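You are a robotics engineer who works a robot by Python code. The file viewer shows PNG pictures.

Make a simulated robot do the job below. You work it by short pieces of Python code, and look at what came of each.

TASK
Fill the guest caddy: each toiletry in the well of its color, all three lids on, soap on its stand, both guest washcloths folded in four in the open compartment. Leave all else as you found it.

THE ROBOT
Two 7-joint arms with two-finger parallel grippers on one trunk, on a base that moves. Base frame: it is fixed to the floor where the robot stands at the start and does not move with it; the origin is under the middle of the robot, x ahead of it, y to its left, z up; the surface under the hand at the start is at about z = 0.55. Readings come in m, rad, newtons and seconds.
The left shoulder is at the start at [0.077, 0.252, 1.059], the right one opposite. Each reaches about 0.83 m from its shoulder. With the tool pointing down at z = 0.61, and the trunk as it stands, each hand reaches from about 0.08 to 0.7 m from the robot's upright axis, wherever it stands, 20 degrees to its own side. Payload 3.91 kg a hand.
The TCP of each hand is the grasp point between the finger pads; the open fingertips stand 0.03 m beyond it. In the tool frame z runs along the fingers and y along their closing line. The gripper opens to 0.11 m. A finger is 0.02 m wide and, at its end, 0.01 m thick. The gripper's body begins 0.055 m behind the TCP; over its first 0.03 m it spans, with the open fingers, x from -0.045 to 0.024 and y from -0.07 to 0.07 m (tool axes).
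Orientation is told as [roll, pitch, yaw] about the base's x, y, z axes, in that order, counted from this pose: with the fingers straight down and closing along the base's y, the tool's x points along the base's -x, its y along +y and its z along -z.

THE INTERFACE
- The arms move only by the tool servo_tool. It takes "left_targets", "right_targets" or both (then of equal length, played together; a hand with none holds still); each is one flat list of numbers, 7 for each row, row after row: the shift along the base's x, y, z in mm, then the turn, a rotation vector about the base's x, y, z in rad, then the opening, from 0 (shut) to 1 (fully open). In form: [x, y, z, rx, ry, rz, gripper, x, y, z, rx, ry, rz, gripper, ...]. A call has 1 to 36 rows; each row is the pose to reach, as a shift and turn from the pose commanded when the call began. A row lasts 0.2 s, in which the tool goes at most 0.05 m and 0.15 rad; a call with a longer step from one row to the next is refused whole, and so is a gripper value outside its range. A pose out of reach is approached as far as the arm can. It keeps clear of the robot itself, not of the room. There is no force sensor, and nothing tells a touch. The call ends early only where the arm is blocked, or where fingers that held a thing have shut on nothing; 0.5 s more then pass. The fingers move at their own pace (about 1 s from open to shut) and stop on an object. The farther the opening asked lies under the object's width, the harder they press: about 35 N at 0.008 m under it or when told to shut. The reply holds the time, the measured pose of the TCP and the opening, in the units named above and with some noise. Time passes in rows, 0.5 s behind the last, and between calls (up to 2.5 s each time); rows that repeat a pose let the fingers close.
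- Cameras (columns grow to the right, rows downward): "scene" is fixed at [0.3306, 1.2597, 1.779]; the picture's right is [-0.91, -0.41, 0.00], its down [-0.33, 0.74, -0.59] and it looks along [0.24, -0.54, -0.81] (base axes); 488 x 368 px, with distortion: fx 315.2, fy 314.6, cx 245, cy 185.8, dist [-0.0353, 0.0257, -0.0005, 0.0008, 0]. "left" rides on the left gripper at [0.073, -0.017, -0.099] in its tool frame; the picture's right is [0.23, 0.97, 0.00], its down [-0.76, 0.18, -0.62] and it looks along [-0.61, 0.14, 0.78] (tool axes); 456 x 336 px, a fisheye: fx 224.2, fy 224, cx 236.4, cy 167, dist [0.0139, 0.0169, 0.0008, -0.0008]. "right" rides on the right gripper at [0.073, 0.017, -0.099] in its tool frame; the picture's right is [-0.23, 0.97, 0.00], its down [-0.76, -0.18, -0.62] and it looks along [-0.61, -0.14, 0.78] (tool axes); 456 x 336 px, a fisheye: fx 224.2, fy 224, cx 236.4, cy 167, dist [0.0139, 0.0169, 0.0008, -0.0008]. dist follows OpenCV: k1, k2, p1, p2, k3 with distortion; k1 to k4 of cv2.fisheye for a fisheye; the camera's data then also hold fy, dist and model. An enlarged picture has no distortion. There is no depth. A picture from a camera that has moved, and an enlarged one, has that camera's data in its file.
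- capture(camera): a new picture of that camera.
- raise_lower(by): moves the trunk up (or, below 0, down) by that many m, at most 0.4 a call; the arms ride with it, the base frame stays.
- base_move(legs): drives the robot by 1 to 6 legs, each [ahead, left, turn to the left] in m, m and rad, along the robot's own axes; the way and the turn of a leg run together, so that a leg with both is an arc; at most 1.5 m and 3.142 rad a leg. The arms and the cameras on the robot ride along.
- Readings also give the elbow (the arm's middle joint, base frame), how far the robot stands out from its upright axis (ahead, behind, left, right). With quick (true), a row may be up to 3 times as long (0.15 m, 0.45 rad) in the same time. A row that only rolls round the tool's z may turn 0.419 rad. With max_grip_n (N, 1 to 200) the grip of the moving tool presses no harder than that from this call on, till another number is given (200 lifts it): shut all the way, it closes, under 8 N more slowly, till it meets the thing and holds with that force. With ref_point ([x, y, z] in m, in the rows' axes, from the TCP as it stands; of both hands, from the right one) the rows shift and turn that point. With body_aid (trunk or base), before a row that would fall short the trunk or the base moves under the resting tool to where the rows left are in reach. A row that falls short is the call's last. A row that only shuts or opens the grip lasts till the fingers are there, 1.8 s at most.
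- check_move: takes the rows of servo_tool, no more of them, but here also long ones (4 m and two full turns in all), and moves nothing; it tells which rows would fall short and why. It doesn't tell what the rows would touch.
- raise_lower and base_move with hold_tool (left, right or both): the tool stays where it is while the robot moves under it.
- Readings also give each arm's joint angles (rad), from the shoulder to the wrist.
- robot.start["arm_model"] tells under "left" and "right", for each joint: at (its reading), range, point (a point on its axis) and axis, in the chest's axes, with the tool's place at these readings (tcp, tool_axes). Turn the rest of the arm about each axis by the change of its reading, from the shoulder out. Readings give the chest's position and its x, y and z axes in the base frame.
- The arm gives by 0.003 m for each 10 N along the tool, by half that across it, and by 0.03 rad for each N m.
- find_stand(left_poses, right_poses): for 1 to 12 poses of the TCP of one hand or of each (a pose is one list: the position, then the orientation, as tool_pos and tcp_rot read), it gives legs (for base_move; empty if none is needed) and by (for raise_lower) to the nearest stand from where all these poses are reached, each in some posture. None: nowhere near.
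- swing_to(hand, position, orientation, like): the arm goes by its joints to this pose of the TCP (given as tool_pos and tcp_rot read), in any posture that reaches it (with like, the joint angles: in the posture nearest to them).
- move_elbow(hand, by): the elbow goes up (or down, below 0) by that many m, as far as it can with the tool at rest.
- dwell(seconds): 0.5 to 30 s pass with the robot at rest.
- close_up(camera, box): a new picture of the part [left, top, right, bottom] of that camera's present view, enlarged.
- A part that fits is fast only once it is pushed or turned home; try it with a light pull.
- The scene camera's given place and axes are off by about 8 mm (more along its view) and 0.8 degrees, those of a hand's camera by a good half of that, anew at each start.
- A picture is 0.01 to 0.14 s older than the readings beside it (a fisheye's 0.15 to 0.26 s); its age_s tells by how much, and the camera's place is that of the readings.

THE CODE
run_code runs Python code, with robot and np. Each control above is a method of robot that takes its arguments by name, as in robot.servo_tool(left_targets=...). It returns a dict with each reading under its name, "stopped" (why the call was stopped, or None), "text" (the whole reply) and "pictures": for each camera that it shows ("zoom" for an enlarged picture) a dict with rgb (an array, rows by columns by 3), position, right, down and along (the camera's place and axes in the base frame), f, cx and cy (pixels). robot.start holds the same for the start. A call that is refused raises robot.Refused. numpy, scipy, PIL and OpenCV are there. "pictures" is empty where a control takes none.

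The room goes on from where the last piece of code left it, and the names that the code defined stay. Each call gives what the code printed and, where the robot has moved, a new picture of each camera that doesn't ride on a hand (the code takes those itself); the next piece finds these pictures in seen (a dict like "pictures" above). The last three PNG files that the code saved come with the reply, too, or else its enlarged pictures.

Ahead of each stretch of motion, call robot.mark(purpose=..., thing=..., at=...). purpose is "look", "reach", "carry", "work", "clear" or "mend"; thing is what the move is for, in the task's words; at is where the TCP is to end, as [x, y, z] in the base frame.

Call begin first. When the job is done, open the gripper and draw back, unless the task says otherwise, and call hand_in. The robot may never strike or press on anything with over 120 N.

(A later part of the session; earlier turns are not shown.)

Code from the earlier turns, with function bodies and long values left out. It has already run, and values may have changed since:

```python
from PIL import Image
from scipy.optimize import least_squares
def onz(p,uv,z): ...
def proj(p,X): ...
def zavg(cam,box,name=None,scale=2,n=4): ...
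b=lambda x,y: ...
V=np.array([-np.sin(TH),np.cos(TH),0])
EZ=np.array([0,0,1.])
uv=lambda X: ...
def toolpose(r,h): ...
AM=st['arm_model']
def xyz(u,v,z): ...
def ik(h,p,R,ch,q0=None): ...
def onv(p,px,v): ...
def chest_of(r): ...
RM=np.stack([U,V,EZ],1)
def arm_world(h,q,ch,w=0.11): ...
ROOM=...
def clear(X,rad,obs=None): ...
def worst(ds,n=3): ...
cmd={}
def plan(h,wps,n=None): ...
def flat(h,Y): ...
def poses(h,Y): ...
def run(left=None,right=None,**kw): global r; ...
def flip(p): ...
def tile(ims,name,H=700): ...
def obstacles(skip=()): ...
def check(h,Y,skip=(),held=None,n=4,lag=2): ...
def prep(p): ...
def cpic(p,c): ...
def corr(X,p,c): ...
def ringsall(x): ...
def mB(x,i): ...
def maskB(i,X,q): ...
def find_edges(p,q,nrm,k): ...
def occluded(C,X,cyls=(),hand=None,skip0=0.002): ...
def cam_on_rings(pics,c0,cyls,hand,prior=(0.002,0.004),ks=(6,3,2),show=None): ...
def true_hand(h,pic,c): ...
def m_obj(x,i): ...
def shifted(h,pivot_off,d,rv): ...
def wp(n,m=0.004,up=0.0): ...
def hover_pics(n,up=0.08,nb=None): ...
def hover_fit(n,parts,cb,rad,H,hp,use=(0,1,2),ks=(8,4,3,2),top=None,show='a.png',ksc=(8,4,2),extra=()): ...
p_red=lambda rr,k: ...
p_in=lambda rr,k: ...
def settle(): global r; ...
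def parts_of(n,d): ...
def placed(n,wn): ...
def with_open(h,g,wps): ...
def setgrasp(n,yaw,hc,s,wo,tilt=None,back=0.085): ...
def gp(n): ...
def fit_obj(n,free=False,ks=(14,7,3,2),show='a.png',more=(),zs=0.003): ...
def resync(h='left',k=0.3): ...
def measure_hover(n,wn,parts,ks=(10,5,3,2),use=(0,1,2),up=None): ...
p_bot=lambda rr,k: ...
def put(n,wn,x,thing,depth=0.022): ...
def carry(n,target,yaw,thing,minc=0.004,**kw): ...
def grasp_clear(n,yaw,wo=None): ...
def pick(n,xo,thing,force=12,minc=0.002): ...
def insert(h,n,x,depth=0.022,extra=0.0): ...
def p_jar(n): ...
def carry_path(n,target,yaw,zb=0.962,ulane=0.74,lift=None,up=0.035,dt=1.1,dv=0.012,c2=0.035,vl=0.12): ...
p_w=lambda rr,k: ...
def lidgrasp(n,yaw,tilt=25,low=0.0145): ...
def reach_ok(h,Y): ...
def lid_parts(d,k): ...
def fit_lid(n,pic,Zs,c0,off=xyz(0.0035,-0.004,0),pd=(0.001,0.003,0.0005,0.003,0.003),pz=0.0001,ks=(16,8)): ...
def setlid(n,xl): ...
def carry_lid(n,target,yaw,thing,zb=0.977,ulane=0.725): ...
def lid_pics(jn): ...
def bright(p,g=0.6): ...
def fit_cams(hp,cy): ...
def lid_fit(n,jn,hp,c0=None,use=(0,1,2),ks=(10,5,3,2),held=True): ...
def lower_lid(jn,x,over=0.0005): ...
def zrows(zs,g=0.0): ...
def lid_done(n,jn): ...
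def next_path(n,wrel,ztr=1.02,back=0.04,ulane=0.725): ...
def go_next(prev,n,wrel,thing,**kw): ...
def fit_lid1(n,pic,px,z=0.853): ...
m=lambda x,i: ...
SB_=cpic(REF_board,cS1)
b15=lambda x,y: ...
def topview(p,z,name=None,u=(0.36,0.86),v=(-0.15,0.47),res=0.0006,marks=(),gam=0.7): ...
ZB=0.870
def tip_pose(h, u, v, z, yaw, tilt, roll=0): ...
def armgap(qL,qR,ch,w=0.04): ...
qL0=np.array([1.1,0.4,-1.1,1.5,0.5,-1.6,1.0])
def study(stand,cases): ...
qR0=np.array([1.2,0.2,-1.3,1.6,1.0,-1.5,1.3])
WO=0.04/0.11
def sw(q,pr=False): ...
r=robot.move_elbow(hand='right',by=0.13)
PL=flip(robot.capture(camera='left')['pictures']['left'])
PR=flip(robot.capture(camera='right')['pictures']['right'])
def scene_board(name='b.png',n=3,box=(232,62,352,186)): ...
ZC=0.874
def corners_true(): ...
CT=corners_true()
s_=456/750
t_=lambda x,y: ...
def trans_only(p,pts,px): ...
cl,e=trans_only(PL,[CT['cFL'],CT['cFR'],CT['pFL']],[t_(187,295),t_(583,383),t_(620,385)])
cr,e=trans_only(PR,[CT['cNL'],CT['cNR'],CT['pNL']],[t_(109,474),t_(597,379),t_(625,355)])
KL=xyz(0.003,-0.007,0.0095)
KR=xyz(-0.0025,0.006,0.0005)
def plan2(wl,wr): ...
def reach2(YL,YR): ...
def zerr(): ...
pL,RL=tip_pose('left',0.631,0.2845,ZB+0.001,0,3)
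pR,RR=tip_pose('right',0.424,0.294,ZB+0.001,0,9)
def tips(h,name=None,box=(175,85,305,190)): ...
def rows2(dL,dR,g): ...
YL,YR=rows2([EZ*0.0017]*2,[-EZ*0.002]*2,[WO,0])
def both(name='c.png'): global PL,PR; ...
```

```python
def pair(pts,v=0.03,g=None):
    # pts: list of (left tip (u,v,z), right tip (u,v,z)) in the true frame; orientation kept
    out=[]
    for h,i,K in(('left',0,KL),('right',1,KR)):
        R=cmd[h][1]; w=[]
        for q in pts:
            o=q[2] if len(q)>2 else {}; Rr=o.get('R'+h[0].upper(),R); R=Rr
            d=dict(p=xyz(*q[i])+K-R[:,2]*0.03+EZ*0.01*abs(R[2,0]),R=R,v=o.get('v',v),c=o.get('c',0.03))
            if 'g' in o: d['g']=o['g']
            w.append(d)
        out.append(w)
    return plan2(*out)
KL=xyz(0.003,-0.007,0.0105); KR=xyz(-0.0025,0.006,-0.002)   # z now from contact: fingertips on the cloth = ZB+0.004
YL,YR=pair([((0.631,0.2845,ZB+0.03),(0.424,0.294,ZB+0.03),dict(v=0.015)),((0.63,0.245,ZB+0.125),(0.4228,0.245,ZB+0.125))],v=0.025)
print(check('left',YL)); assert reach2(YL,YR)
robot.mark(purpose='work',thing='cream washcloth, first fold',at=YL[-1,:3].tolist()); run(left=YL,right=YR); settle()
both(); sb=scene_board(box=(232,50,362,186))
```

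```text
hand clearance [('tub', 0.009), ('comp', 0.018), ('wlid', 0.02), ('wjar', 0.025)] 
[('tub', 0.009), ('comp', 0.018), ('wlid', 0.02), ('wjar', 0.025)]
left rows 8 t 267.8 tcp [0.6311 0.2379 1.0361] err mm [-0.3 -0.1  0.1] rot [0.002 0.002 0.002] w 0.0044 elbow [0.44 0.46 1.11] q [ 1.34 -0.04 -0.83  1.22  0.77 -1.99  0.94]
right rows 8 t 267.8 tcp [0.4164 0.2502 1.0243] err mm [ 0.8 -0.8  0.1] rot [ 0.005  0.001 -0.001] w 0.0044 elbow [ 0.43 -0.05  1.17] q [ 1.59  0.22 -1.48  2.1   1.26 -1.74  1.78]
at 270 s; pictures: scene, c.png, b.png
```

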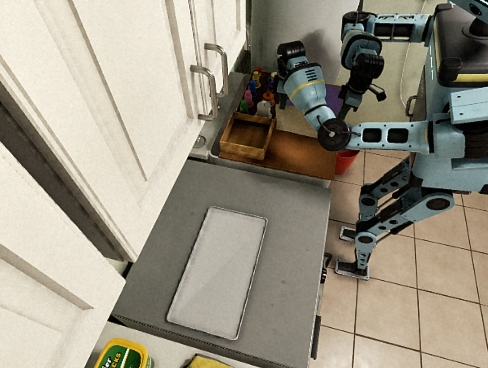

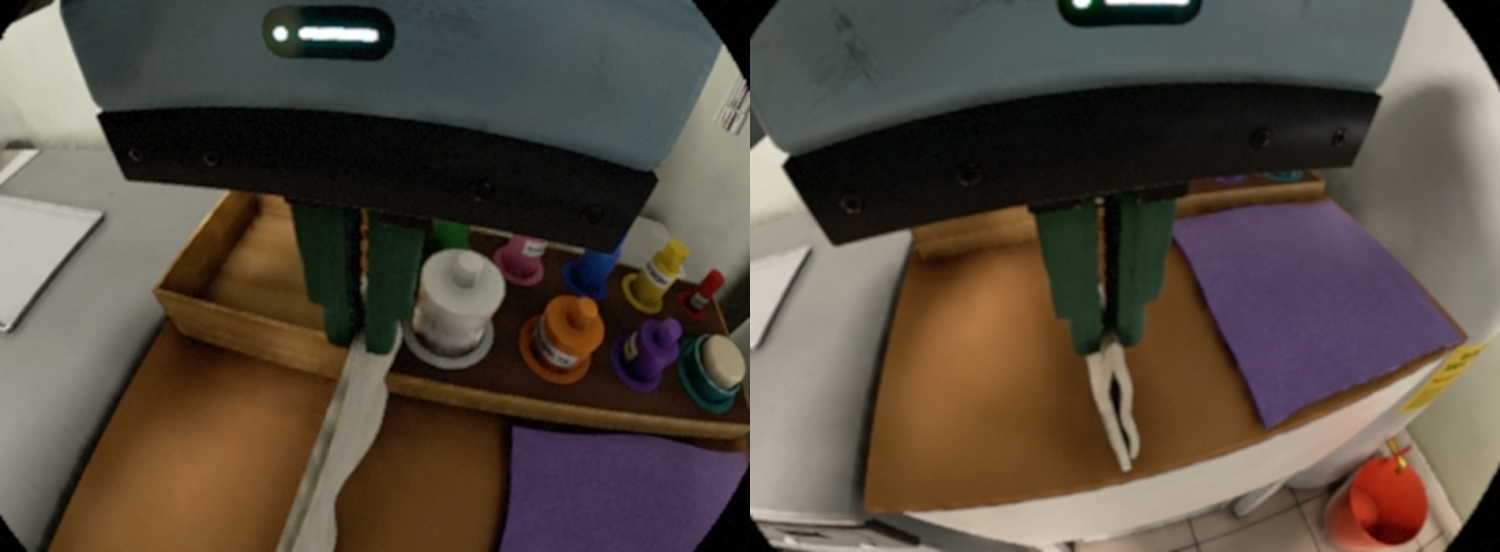

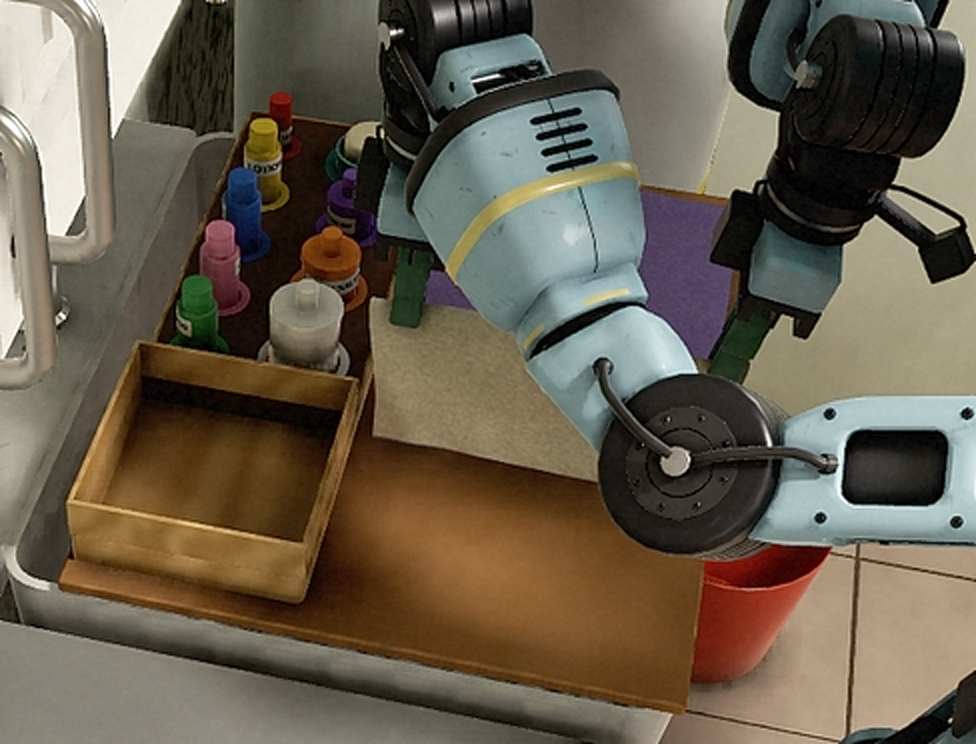

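```python
print('bottom corner',onv(sb,b(375,437),0.245),'top',onv(sb,b(370,298),0.245))
def lay(uL,uR,v0,sgn=1):
    return [((uL,v0+sgn*s,ZB+h),(uR,v0+sgn*s,ZB+h),dict(v=v,c=0.02)) for s,h,v in [(0.025,0.108,0.016),(0.055,0.091,0.018),(0.09,0.067,0.018),(0.12,0.04,0.016),(0.145,0.012,0.012)]]
YL,YR=pair(lay(0.629,0.4218,0.245)); print(check('left',YL)); assert reach2(YL,YR)
robot.mark(purpose='work',thing='cream washcloth, first fold laid down',at=YL[-1,:3].tolist()); run(left=YL,right=YR); settle(); print(zerr())
both(); sb=scene_board(); tile([tips('left'),tips('right')],'a.png')
```

```text
bottom corner [0.6464 0.245  0.8808] top [0.6599 0.245  1.0082]
hand clearance [('tub', 0.016), ('comp', 0.02), ('wlid', 0.069), ('wjar', 0.074)] 
[('tub', 0.016), ('comp', 0.02), ('wlid', 0.069), ('wjar', 0.074)]
left rows 13 t 273.5 tcp [0.6306 0.3826 0.923 ] err mm [ 0.2 -0.4  0. ] rot [-0.001  0.     0.   ] w 0.0044 elbow [0.41 0.61 1.08] q [ 1.21  0.42 -1.05  1.45  0.97 -1.7   0.89]
right rows 13 t 273.5 tcp [0.4145 0.3953 0.9117] err mm [-0.1 -0.7  0.5] rot [-0.002 -0.002  0.001] w 0.0044 elbow [0.41 0.09 1.12] q [ 1.42 -0.21 -1.69  1.56  1.06 -1.56  1.74]
{'left': 0.2, 'right': -0.1}
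at 274 s; pictures: scene, c.png, b.png, a.png
```

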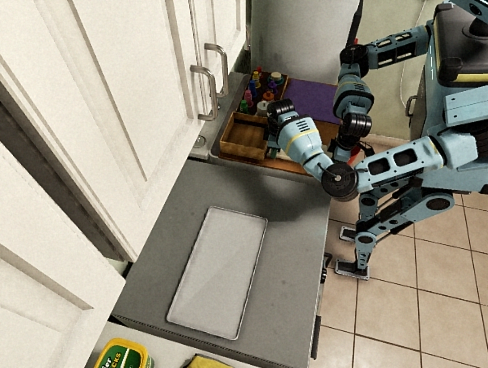

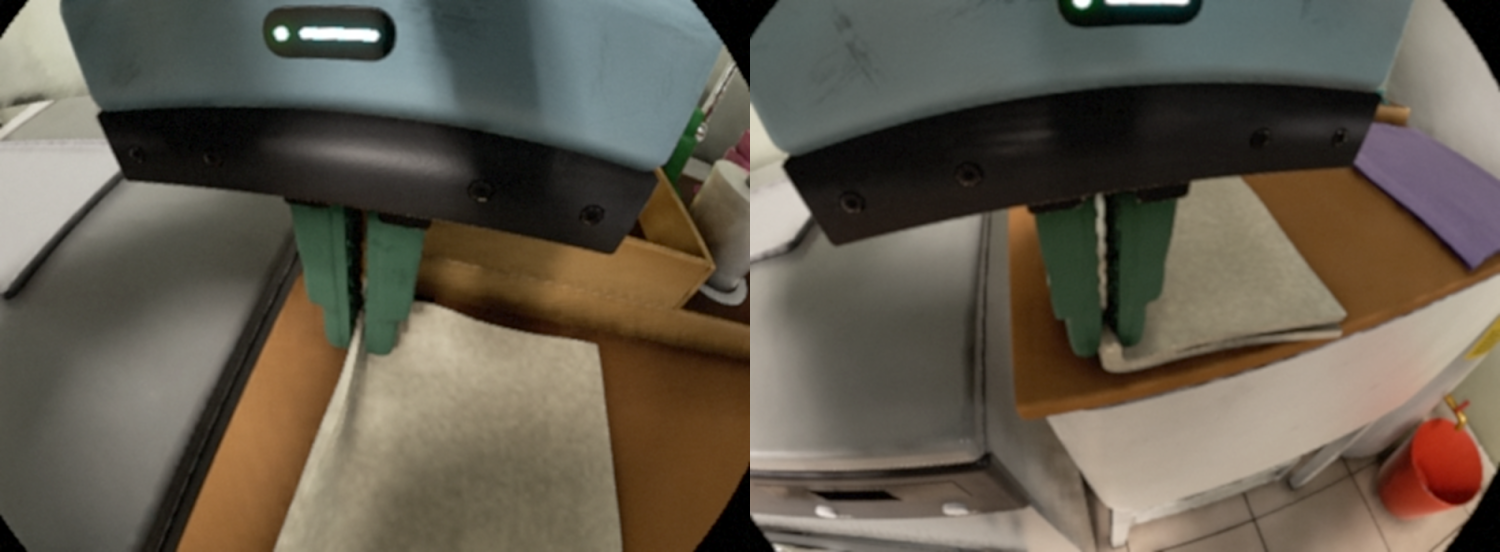

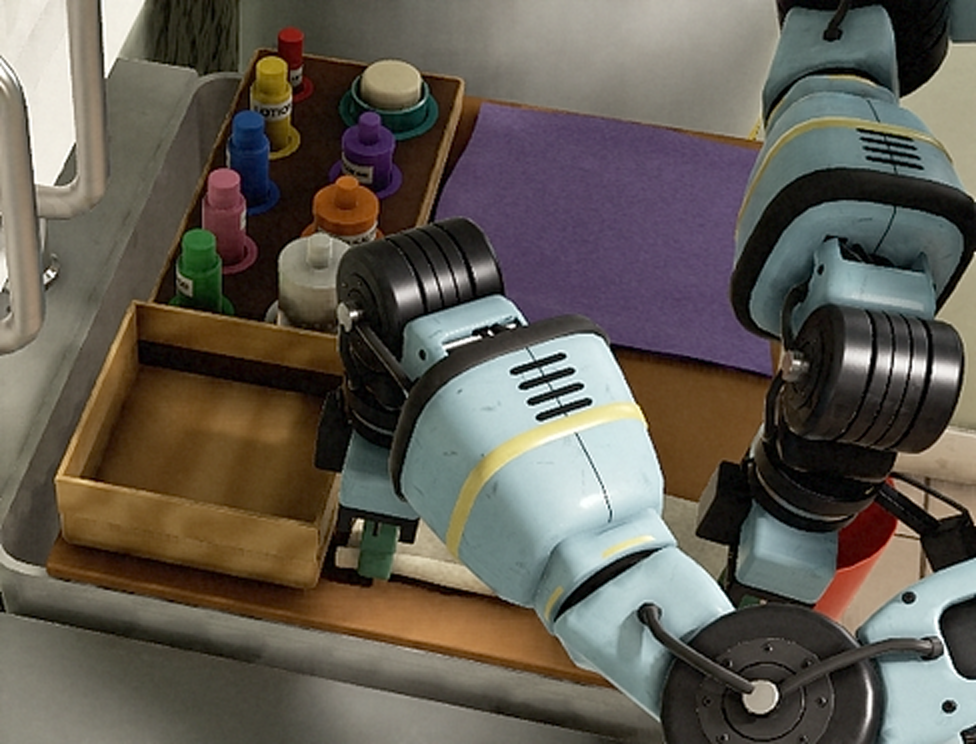

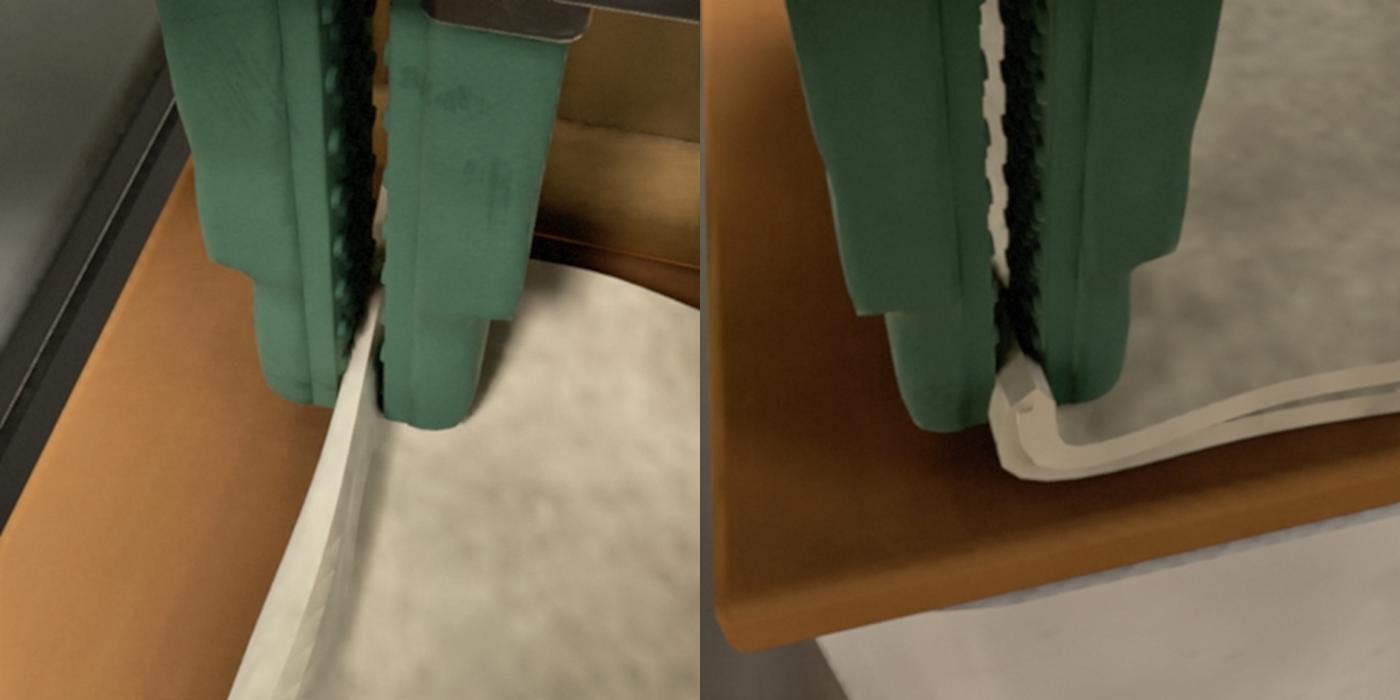

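```python
def release(dirv,w=0.04):
    g=w/0.11
    d=[dirv*0.008+EZ*0.001,dirv*0.018+EZ*0.003,dirv*0.03+EZ*0.008,dirv*0.036+EZ*0.025,dirv*0.03+EZ*0.045]
    return rows2(d,d,[g*0.6,g,g,g,g])
YL,YR=release(V); print(check('left',YL)); assert reach2(YL,YR)
robot.mark(purpose='clear',thing='cream washcloth',at=YL[-1,:3].tolist()); run(left=YL,right=YR); settle()
both()
```

```text
hand clearance [('tub', 0.016), ('comp', 0.02), ('washer', 0.052), ('wlid', 0.107)] 
[('tub', 0.016), ('comp', 0.02), ('washer', 0.052), ('wlid', 0.107)]
left rows 5 t 275.4 tcp [0.6307 0.413  0.9681] err mm [ 0.3 -0.   0.1] rot [0.002 0.001 0.001] w 0.0405 elbow [0.41 0.63 1.1 ] q [ 1.26  0.5  -1.01  1.53  1.04 -1.78  0.89]
right rows 5 t 275.4 tcp [0.4143 0.4255 0.9559] err mm [-0.3 -0.5 -0.3] rot [-0.     0.    -0.001] w 0.0405 elbow [0.41 0.12 1.14] q [ 1.47 -0.3  -1.6   1.48  1.1  -1.63  1.72]
at 276 s; pictures: scene, c.png
```

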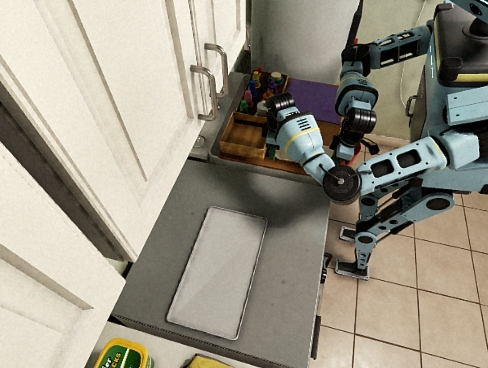

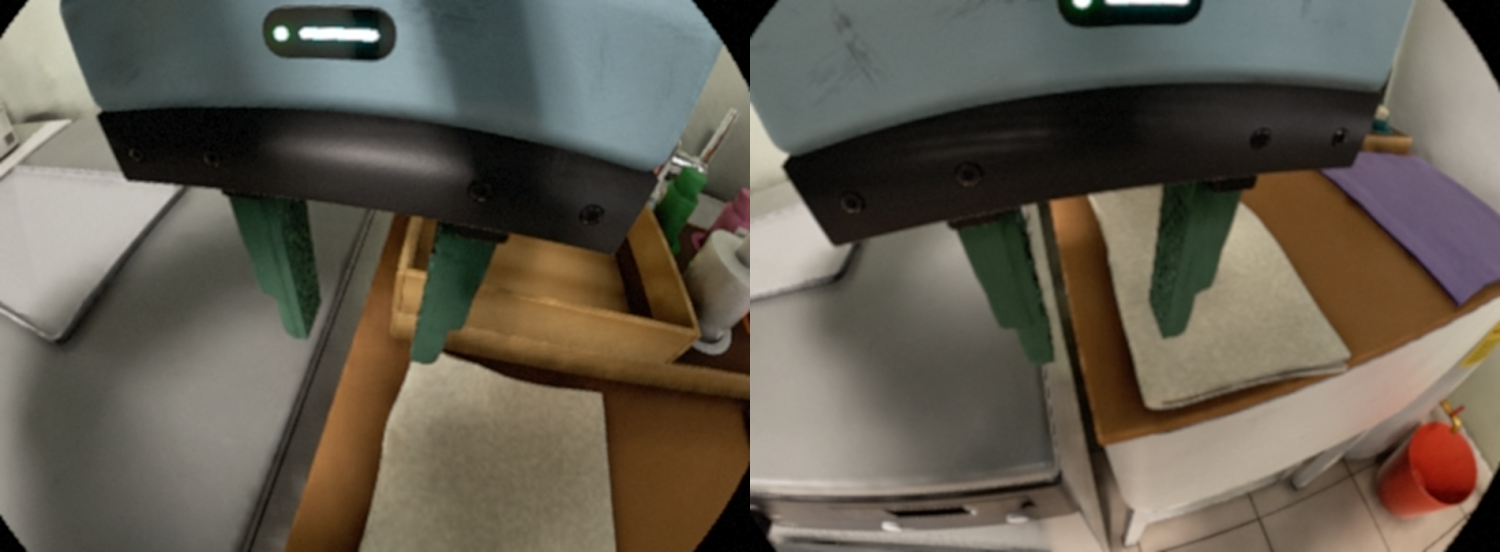

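```python
import inspect
PS=scene_board('b.png'); topview(PS,0.878,'t.png'); both()
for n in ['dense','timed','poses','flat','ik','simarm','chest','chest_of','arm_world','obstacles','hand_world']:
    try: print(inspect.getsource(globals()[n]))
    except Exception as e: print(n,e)
print(r['text'])
```

```text
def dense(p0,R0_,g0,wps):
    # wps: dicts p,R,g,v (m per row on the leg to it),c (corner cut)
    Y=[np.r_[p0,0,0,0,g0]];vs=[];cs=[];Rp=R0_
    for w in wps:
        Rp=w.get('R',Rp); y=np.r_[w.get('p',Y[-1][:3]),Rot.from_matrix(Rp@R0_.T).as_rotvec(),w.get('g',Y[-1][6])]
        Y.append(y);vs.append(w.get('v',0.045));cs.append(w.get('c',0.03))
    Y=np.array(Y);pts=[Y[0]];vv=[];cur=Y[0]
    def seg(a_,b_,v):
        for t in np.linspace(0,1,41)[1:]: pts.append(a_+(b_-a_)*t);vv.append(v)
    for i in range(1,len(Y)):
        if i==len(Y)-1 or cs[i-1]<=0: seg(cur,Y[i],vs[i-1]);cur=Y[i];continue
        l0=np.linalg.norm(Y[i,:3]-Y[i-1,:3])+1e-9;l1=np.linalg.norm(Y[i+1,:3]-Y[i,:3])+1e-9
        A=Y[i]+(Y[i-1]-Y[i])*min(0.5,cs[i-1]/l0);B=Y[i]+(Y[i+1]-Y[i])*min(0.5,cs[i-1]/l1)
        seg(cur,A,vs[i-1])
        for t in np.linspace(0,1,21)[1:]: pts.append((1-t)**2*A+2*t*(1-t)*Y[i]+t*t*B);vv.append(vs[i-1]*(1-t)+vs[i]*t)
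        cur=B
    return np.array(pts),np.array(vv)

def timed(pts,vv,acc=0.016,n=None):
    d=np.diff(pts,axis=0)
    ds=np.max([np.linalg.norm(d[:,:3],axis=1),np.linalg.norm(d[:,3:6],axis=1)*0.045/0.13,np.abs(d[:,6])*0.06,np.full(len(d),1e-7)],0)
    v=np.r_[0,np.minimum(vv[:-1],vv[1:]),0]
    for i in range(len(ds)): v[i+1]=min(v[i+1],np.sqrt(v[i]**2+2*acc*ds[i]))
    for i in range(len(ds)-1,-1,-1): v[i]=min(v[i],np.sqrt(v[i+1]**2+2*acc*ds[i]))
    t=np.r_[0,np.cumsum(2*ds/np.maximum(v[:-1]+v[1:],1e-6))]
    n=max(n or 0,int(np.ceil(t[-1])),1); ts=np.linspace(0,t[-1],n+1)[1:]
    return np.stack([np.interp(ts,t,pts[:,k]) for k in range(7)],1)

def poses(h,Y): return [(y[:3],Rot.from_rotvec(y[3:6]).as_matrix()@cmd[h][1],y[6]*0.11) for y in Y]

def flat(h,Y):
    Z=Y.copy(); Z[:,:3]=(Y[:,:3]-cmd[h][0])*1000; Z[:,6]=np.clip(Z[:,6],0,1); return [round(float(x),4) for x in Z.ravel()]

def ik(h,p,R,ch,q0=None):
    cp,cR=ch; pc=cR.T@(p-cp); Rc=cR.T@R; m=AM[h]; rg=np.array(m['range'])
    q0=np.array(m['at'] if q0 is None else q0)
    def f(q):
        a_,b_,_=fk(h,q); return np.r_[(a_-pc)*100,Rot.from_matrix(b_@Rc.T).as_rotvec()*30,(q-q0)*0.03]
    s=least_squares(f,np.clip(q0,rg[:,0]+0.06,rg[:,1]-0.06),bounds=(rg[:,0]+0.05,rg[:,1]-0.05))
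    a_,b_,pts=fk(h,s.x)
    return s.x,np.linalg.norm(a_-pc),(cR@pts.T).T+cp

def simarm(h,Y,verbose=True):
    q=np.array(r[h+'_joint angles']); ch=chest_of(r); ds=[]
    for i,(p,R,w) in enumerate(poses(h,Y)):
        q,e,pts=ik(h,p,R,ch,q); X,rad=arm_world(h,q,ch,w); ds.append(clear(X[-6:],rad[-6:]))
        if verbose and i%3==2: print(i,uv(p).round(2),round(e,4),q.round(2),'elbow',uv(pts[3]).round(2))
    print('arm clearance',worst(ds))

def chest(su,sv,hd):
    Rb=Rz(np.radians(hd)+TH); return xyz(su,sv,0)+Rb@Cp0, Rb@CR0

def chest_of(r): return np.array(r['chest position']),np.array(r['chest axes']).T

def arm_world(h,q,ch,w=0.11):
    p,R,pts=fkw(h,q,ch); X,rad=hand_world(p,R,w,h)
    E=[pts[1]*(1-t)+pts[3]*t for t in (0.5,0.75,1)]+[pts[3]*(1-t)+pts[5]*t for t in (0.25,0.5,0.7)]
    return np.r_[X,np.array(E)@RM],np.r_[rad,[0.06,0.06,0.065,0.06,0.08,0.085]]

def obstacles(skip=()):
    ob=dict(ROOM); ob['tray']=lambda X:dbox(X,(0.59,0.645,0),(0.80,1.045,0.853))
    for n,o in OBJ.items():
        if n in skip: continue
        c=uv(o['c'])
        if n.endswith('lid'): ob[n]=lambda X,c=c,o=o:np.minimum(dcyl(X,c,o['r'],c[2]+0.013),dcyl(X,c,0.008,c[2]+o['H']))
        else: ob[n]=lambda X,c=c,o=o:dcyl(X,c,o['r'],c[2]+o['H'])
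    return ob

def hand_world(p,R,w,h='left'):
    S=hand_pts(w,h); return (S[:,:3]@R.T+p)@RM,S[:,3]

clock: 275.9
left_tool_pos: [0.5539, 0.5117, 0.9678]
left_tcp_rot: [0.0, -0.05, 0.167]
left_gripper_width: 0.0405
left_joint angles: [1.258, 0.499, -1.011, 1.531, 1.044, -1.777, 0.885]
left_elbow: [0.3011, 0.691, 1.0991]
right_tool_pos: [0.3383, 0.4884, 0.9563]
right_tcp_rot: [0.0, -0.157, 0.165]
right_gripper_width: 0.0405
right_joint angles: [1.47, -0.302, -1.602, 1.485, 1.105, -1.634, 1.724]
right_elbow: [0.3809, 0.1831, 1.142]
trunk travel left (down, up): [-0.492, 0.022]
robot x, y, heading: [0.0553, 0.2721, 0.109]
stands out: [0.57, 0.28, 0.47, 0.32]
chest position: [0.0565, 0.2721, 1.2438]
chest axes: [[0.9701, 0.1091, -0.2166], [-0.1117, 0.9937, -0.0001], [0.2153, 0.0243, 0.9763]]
at 276 s; pictures: b.png, t.png, c.png
```

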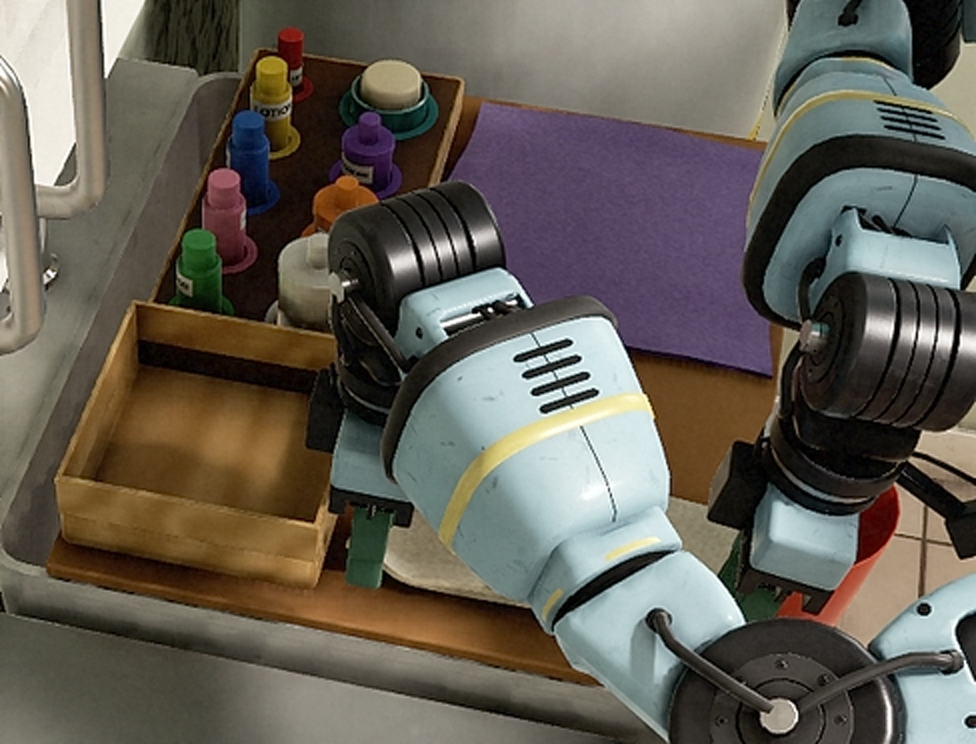

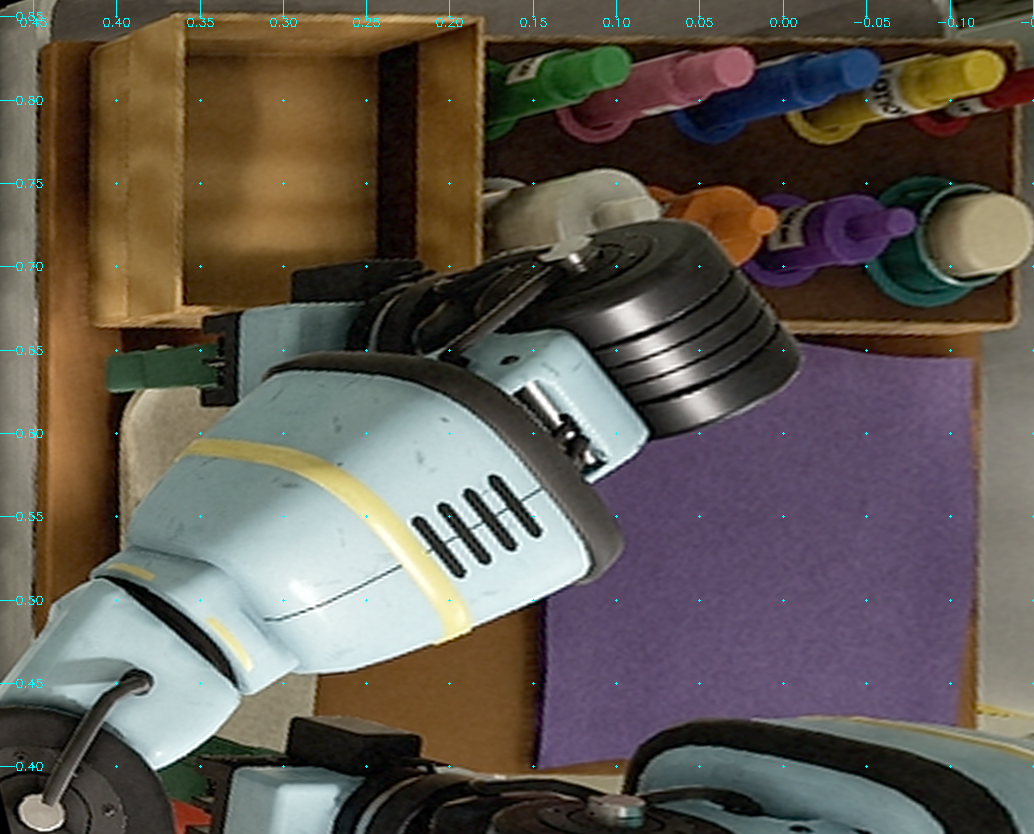

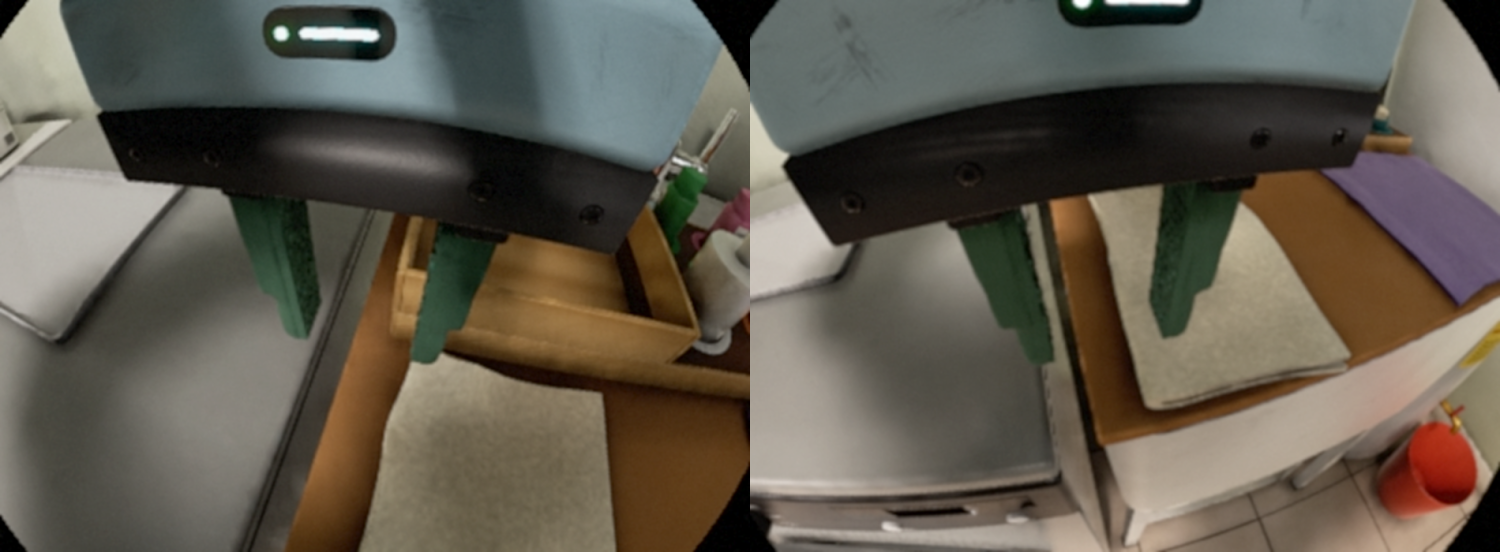

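```python
def shift(p,K):
    q=dict(p); q['position']=np.array(p['position'])-K; return q
a=topview(shift(PL,KL),0.878,u=(0.36,0.86),v=(0.1,0.47),res=0.0007)
b2=topview(shift(PR,KR),0.878,u=(0.36,0.86),v=(0.1,0.47),res=0.0007)
Image.fromarray(np.hstack([a,b2])).save('t.png')
```

```text
at 276 s; pictures: t.png
```

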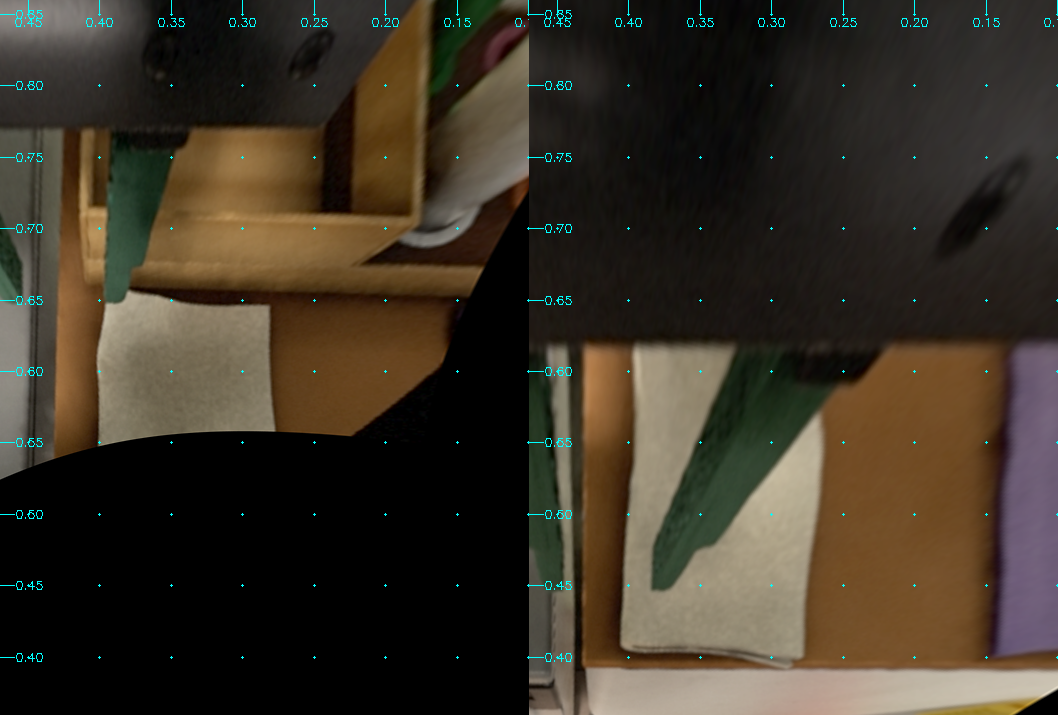

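```python
print('qL0',np.round(qL0,2),'qR0',np.round(qR0,2)); print(AM['left']['range']); print(AM['right']['range'])
for tl,tr in((15,15),(20,10)):
    print('tilts',tl,tr)
    study((0.10,0.26,-3.25),[('pinch',(0.526,0.38,0.872,-90,tl),(0.526,0.29,0.872,90,tr)),('lift',(0.526,0.38,1.0,-90,tl),(0.526,0.29,1.0,90,tr)),('lay',(0.795,0.368,0.895,-90,tl),(0.795,0.278,0.895,90,tr))])
    study((0.21,0.32,0),[('pinch',(0.526,0.38,0.872,-90,tl),(0.526,0.29,0.872,90,tr)),('lift',(0.526,0.38,1.0,-90,tl),(0.526,0.29,1.0,90,tr)),('hang',(0.68,0.368,1.03,-90,tl),(0.68,0.278,1.03,90,tr)),('lay',(0.795,0.368,0.895,-90,tl),(0.795,0.278,0.895,90,tr)),('up',(0.795,0.368,0.97,-90,tl),(0.795,0.278,0.97,90,tr))])
```

```text
qL0 [ 1.1  0.4 -1.1  1.5  0.5 -1.6  1. ] qR0 [ 1.2  0.2 -1.3  1.6  1.  -1.5  1.3]
[[-1.15192, 2.96706], [-0.40143, 2.56563], [-2.56563, 2.56563], [0.03491, 2.51327], [-2.86234, 2.86234], [-2.00713, 2.00713], [-3.00197, 3.00197]]
[[-1.15192, 2.96706], [-0.40143, 2.56563], [-2.56563, 2.56563], [0.03491, 2.51327], [-2.86234, 2.86234], [-2.00713, 2.00713], [-3.00197, 3.00197]]
tilts 15 15
stand (0.1, 0.26, -3.25)
pinch L 0.0 [ 1.06  0.69 -1.08  1.89  1.17 -1.48 -0.49] [0.36 0.69 1.07] R 0.0 [ 1.32  0.2  -1.45  1.55  1.19 -1.34 -0.32] [ 0.4  -0.05  1.09] gap 0.037 [('comp', 0.068), ('deck', 0.08)]
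lift L 0.0 [ 1.2   0.64 -0.88  1.99  1.34 -1.78 -0.37] [0.39 0.68 1.1 ] R 0.0 [ 1.46  0.18 -1.26  1.66  1.32 -1.58 -0.24] [ 0.42 -0.04  1.14] gap 0.037 [('comp', 0.124), ('heater', 0.127)]
lay L 0.026 [ 1.54 -0.02 -0.74  0.19  0.96 -1.36 -1.4 ] [0.46 0.46 1.18] R 0.065 [ 1.6  -0.27 -1.7   0.19  1.85 -1.15 -1.21] [0.42 0.11 1.18] gap 0.058 [('comp', 0.009), ('wlid', 0.01)]
stand (0.21, 0.32, 0)
pinch L 0.0 [ 1.09  0.57 -1.29  2.15  1.04 -1.5  -0.13] [0.46 0.73 1.06] R 0.0 [ 1.31  0.51 -1.58  2.1   1.08 -1.31  0.02] [ 0.5  -0.07  1.1 ] gap 0.037 [('heater', 0.067), ('comp', 0.068)]
lift L 0.0 [ 1.22  0.49 -1.03  2.26  1.31 -1.79 -0.  ] [0.5  0.71 1.09] R 0.0 [ 1.4   0.47 -1.27  2.22  1.33 -1.6   0.09] [ 0.52 -0.06  1.13] gap 0.037 [('heater', 0.069), ('comp', 0.124)]
hang L 0.0 [ 1.35  0.31 -0.92  1.66  1.27 -1.83 -0.42] [0.53 0.65 1.12] R 0.0 [ 1.47  0.39 -1.14  1.68  1.39 -1.66 -0.37] [ 0.54 -0.03  1.15] gap 0.037 [('cab', 0.017), ('wlid', 0.086)]
lay L 0.0 [ 1.32  0.11 -0.97  0.94  1.08 -1.53 -0.92] [0.54 0.58 1.1 ] R 0.0 [ 1.4   0.16 -1.21  0.95  1.29 -1.4  -0.87] [0.54 0.04 1.12] gap 0.037 [('comp', -0.001), ('green', 0.011)]
up L 0.0 [ 1.41  0.13 -0.93  1.02  1.13 -1.66 -0.85] [0.55 0.59 1.13] R 0.0 [ 1.49  0.18 -1.17  1.04  1.33 -1.53 -0.79] [0.55 0.03 1.15] gap 0.037 [('comp', 0.029), ('spout', 0.038)]
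tilts 20 10
stand (0.1, 0.26, -3.25)
pinch L 0.0 [ 1.01  0.72 -1.03  1.89  1.21 -1.41 -0.54] [0.35 0.7  1.06] R 0.0 [ 1.35  0.15 -1.47  1.51  1.19 -1.4  -0.29] [ 0.41 -0.03  1.1 ] gap 0.038 [('comp', 0.068), ('deck', 0.083)]
lift L 0.0 [ 1.15  0.67 -0.82  2.    1.37 -1.72 -0.41] [0.38 0.69 1.09] R 0.0 [ 1.49  0.14 -1.29  1.62  1.32 -1.64 -0.22] [ 0.43 -0.03  1.15] gap 0.038 [('comp', 0.123), ('heater', 0.138)]
lay L 0.025 [ 1.54  0.01 -0.79  0.19  1.11 -1.35 -1.44] [0.46 0.47 1.18] R 0.069 [ 1.6  -0.3  -1.67  0.19  1.73 -1.18 -1.17] [0.42 0.12 1.18] gap 0.061 [('comp', 0.009), ('wlid', 0.016)]
stand (0.21, 0.32, 0)
pinch L 0.0 [ 1.05  0.63 -1.27  2.17  1.05 -1.4  -0.18] [0.45 0.74 1.05] R 0.0 [ 1.33  0.45 -1.6   2.07  1.09 -1.4   0.05] [ 0.51 -0.05  1.1 ] gap 0.038 [('comp', 0.068), ('heater', 0.08)]
lift L 0.0 [ 1.18  0.54 -1.    2.28  1.31 -1.71 -0.04] [0.49 0.72 1.08] R 0.0 [ 1.43  0.42 -1.3   2.19  1.34 -1.68  0.12] [ 0.53 -0.04  1.14] gap 0.038 [('heater', 0.083), ('comp', 0.123)]
hang L 0.0 [ 1.31  0.34 -0.88  1.69  1.29 -1.78 -0.44] [0.53 0.66 1.11] R 0.0 [ 1.51  0.35 -1.18  1.65  1.38 -1.71 -0.35] [ 0.55 -0.02  1.16] gap 0.038 [('cab', 0.02), ('wlid', 0.086)]
lay L 0.0 [ 1.29  0.14 -0.92  0.97  1.12 -1.49 -0.95] [0.53 0.59 1.1 ] R 0.0 [ 1.43  0.11 -1.26  0.91  1.26 -1.43 -0.84] [0.55 0.06 1.13] gap 0.038 [('comp', -0.001), ('green', 0.017)]
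up L 0.0 [ 1.38  0.16 -0.88  1.05  1.16 -1.63 -0.87] [0.55 0.6  1.13] R 0.0 [ 1.52  0.14 -1.21  1.    1.3  -1.56 -0.77] [0.56 0.05 1.16] gap 0.038 [('comp', 0.029), ('spout', 0.038)]
at 276 s; pictures: none, as the robot has not moved
```

```python
def sim2(YL,YR,every=2,skip=('tub',),ch=None,q0=None,verbose=True):
    ch=ch or chest_of(r); q={h:np.array(r[h+'_joint angles']) for h in('left','right')} if q0 is None else dict(q0)
    ob={k:f for k,f in obstacles().items() if k not in skip}
    PLs,PRs=poses('left',YL),poses('right',YR); gs=[];cl={'left':[],'right':[]}
    for i,(a,c) in enumerate(zip(PLs,PRs)):
        e={};el={}
        for h,(p,R,w) in(('left',a),('right',c)):
            q[h],e[h],pts=ik(h,p,R,ch,q[h]); el[h]=uv(pts[3]); cl[h].append(clear(*arm_world(h,q[h],ch,w),ob))
        g=armgap(q['left'],q['right'],ch,max(a[2],c[2])); gs.append(g)
        if verbose and (i%every==every-1 or i==len(PLs)-1): print(i,uv(a[0]).round(3),uv(c[0]).round(3),'gap %.3f'%g,'e %.3f %.3f'%(e['left'],e['right']),q['left'].round(1),q['right'].round(1))
    print('min gap',round(min(gs),3),'L',worst(cl['left'],4),'R',worst(cl['right'],4))
    return q
def W(h,u,v,z,yaw,tilt,**k):
    p,R=tip_pose(h,u,v,z,yaw,tilt); return dict(p=p,R=R,**k)
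G45=0.045/0.11
TL,TR=18,12
wl=[W('left',0.60,0.43,0.94,-45,10,v=0.022,c=0.04),W('left',0.526,0.395,0.925,-90,TL,v=0.03,g=G45,c=0.02),W('left',0.526,0.381,0.90,-90,TL,v=0.012)]
wr=[W('right',0.42,0.30,0.94,45,10,v=0.04,c=0.05),W('right',0.51,0.272,0.925,90,TR,v=0.03,g=G45,c=0.02),W('right',0.526,0.289,0.90,90,TR,v=0.014)]
YL,YR=plan2(wl,wr); print(len(YL)); sim2(YL,YR,1); reach2(YL,YR)
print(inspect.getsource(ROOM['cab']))
```

```text
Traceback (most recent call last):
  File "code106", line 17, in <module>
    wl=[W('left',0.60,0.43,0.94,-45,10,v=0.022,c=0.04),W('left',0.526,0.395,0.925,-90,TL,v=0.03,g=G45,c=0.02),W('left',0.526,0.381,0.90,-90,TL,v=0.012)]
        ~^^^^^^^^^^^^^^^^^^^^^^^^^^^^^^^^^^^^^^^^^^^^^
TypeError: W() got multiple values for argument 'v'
at 276 s; pictures: none, as the robot has not moved
```

```python
def WP(h,u_,v_,z_,yaw,tilt,**k):
    p,R=tip_pose(h,u_,v_,z_,yaw,tilt); return dict(p=p,R=R,**k)
wl=[WP('left',0.60,0.43,0.94,-45,10,v=0.022,c=0.04),WP('left',0.526,0.395,0.925,-90,TL,v=0.03,g=G45,c=0.02),WP('left',0.526,0.381,0.90,-90,TL,v=0.012)]
wr=[WP('right',0.42,0.30,0.94,45,10,v=0.04,c=0.05),WP('right',0.51,0.272,0.925,90,TR,v=0.03,g=G45,c=0.02),WP('right',0.526,0.289,0.90,90,TR,v=0.014)]
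YL,YR=plan2(wl,wr); print(len(YL)); sim2(YL,YR,1); reach2(YL,YR)
```

```text
25
0 [0.63  0.413 0.968] [0.415 0.424 0.956] gap 0.026 e 0.000 0.000 [ 1.3  0.5 -1.   1.5  1.  -1.8  0.9] [ 1.5 -0.3 -1.6  1.5  1.1 -1.6  1.7]
1 [0.627 0.414 0.969] [0.415 0.417 0.957] gap 0.031 e 0.000 0.000 [ 1.3  0.5 -1.   1.6  1.1 -1.8  0.8] [ 1.5 -0.3 -1.6  1.5  1.1 -1.6  1.7]
2 [0.625 0.416 0.971] [0.414 0.406 0.958] gap 0.041 e 0.000 0.000 [ 1.3  0.5 -1.   1.6  1.1 -1.8  0.8] [ 1.5 -0.2 -1.6  1.6  1.1 -1.6  1.6]
3 [0.622 0.417 0.972] [0.414 0.392 0.96 ] gap 0.050 e 0.000 0.000 [ 1.3  0.5 -1.   1.6  1.1 -1.7  0.7] [ 1.5 -0.2 -1.6  1.7  1.1 -1.6  1.6]
4 [0.62  0.418 0.973] [0.414 0.378 0.961] gap 0.058 e 0.000 0.000 [ 1.3  0.6 -1.   1.6  1.1 -1.7  0.7] [ 1.5 -0.1 -1.6  1.7  1.1 -1.6  1.5]
5 [0.617 0.419 0.974] [0.414 0.363 0.963] gap 0.068 e 0.000 0.000 [ 1.2  0.6 -1.   1.6  1.1 -1.7  0.6] [ 1.5 -0.1 -1.6  1.8  1.1 -1.6  1.4]
6 [0.615 0.42  0.975] [0.414 0.349 0.964] gap 0.080 e 0.000 0.000 [ 1.2  0.6 -1.   1.7  1.1 -1.7  0.6] [ 1.5 -0.  -1.6  1.8  1.1 -1.5  1.3]
7 [0.612 0.421 0.976] [0.415 0.337 0.965] gap 0.090 e 0.000 0.000 [ 1.2  0.6 -1.   1.7  1.1 -1.7  0.5] [ 1.5  0.  -1.6  1.9  1.2 -1.5  1.2]
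8 [0.609 0.421 0.977] [0.418 0.326 0.966] gap 0.099 e 0.000 0.000 [ 1.2  0.6 -1.   1.7  1.1 -1.7  0.4] [ 1.5  0.1 -1.6  1.9  1.2 -1.5  1.1]
9 [0.606 0.422 0.977] [0.422 0.317 0.966] gap 0.097 e 0.000 0.000 [ 1.2  0.6 -1.   1.7  1.1 -1.7  0.4] [ 1.6  0.1 -1.6  1.9  1.2 -1.5  1. ]
10 [0.602 0.422 0.978] [0.427 0.31  0.966] gap 0.096 e 0.000 0.000 [ 1.2  0.7 -1.   1.7  1.1 -1.7  0.3] [ 1.6  0.1 -1.6  1.9  1.2 -1.5  0.9]
11 [0.598 0.422 0.978] [0.432 0.303 0.966] gap 0.092 e 0.000 0.000 [ 1.2  0.7 -1.   1.8  1.1 -1.6  0.3] [ 1.6  0.2 -1.6  1.9  1.2 -1.4  0.8]
12 [0.593 0.421 0.978] [0.439 0.298 0.965] gap 0.082 e 0.000 0.000 [ 1.2  0.7 -1.   1.8  1.2 -1.6  0.2] [ 1.6  0.2 -1.6  1.9  1.2 -1.4  0.7]
13 [0.588 0.42  0.978] [0.446 0.294 0.964] gap 0.073 e 0.000 0.000 [ 1.2  0.7 -1.   1.8  1.2 -1.6  0.1] [ 1.6  0.2 -1.6  1.9  1.2 -1.4  0.6]
14 [0.583 0.419 0.977] [0.453 0.29  0.963] gap 0.065 e 0.000 0.000 [ 1.2  0.7 -1.   1.8  1.2 -1.6  0.1] [ 1.6  0.2 -1.6  1.9  1.3 -1.4  0.5]
15 [0.576 0.417 0.977] [0.461 0.287 0.962] gap 0.059 e 0.000 0.000 [ 1.2  0.7 -1.   1.8  1.2 -1.6 -0. ] [ 1.6  0.2 -1.6  1.9  1.3 -1.3  0.4]
16 [0.569 0.414 0.975] [0.469 0.284 0.961] gap 0.055 e 0.000 0.000 [ 1.2  0.7 -1.   1.9  1.2 -1.6 -0.1] [ 1.6  0.2 -1.6  1.8  1.3 -1.3  0.3]
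17 [0.562 0.411 0.974] [0.477 0.282 0.959] gap 0.052 e 0.000 0.000 [ 1.2  0.7 -1.   1.9  1.2 -1.5 -0.2] [ 1.6  0.2 -1.6  1.8  1.3 -1.3  0.2]
18 [0.555 0.408 0.972] [0.485 0.279 0.958] gap 0.053 e 0.000 0.000 [ 1.2  0.7 -1.   1.9  1.3 -1.5 -0.2] [ 1.6  0.2 -1.6  1.8  1.3 -1.3  0.1]
19 [0.547 0.405 0.971] [0.493 0.277 0.957] gap 0.056 e 0.000 0.000 [ 1.2  0.8 -1.   1.9  1.3 -1.5 -0.3] [ 1.6  0.2 -1.6  1.7  1.4 -1.3  0. ]
20 [0.54  0.402 0.969] [0.501 0.275 0.954] gap 0.059 e 0.000 0.000 [ 1.2  0.8 -1.   1.9  1.3 -1.5 -0.4] [ 1.6  0.2 -1.6  1.7  1.4 -1.3 -0.1]
21 [0.534 0.398 0.966] [0.509 0.276 0.949] gap 0.061 e 0.000 0.000 [ 1.2  0.8 -1.1  1.9  1.3 -1.5 -0.4] [ 1.6  0.2 -1.6  1.7  1.4 -1.3 -0.2]
22 [0.53  0.393 0.959] [0.516 0.281 0.941] gap 0.057 e 0.000 0.000 [ 1.1  0.8 -1.1  1.9  1.3 -1.5 -0.5] [ 1.6  0.2 -1.6  1.6  1.4 -1.3 -0.2]
23 [0.529 0.387 0.949] [0.521 0.286 0.933] gap 0.046 e 0.000 0.000 [ 1.1  0.7 -1.1  1.9  1.3 -1.5 -0.5] [ 1.6  0.2 -1.6  1.6  1.4 -1.3 -0.2]
24 [0.529 0.383 0.942] [0.524 0.289 0.929] gap 0.040 e 0.000 0.000 [ 1.1  0.7 -1.1  1.9  1.3 -1.5 -0.5] [ 1.6  0.2 -1.6  1.6  1.4 -1.2 -0.2]
min gap 0.026 L [('comp', 0.021), ('washer', 0.088), ('cab', 0.132), ('wlid', 0.146)] R [('washer', 0.074), ('comp', 0.079), ('deck', 0.099), ('heater', 0.11)]
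at 276 s; pictures: scene
```

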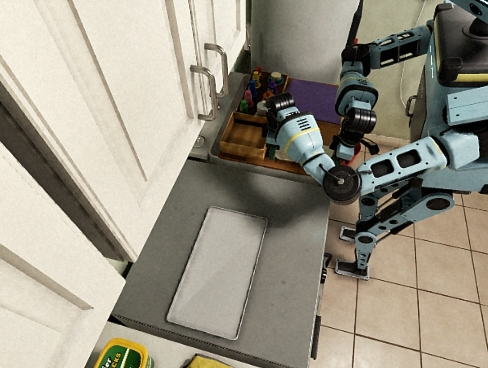

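```python
robot.mark(purpose='reach',thing='cream guest washcloth (second fold)',at=[float(x) for x in tip_pose('left',0.526,0.379,0.872,-90,TL)[0]])
run(left=YL,right=YR); settle(); both(); PS=scene_board('b.png')
a=topview(shift(PL,KL),0.878,u=(0.36,0.76),v=(0.15,0.47),res=0.0005)
b2=topview(shift(PR,KR),0.878,u=(0.36,0.76),v=(0.15,0.47),res=0.0005)
Image.fromarray(np.hstack([a,b2])).save('t.png')
```

```text
left rows 25 t 281.4 tcp [0.5297 0.3832 0.9422] err mm [ 0.7 -0.   0.1] rot [-0.     0.003 -0.001] w 0.0435 elbow [0.36 0.7  1.09] q [ 1.12  0.72 -1.08  1.91  1.27 -1.46 -0.49]
right rows 25 t 281.4 tcp [0.5233 0.2887 0.929 ] err mm [-0.2 -0.1 -0.4] rot [-0.005 -0.001 -0.006] w 0.0435 elbow [ 0.43 -0.04  1.16] q [ 1.56  0.18 -1.66  1.56  1.39 -1.24 -0.22]
at 282 s; pictures: scene, c.png, b.png, t.png
```

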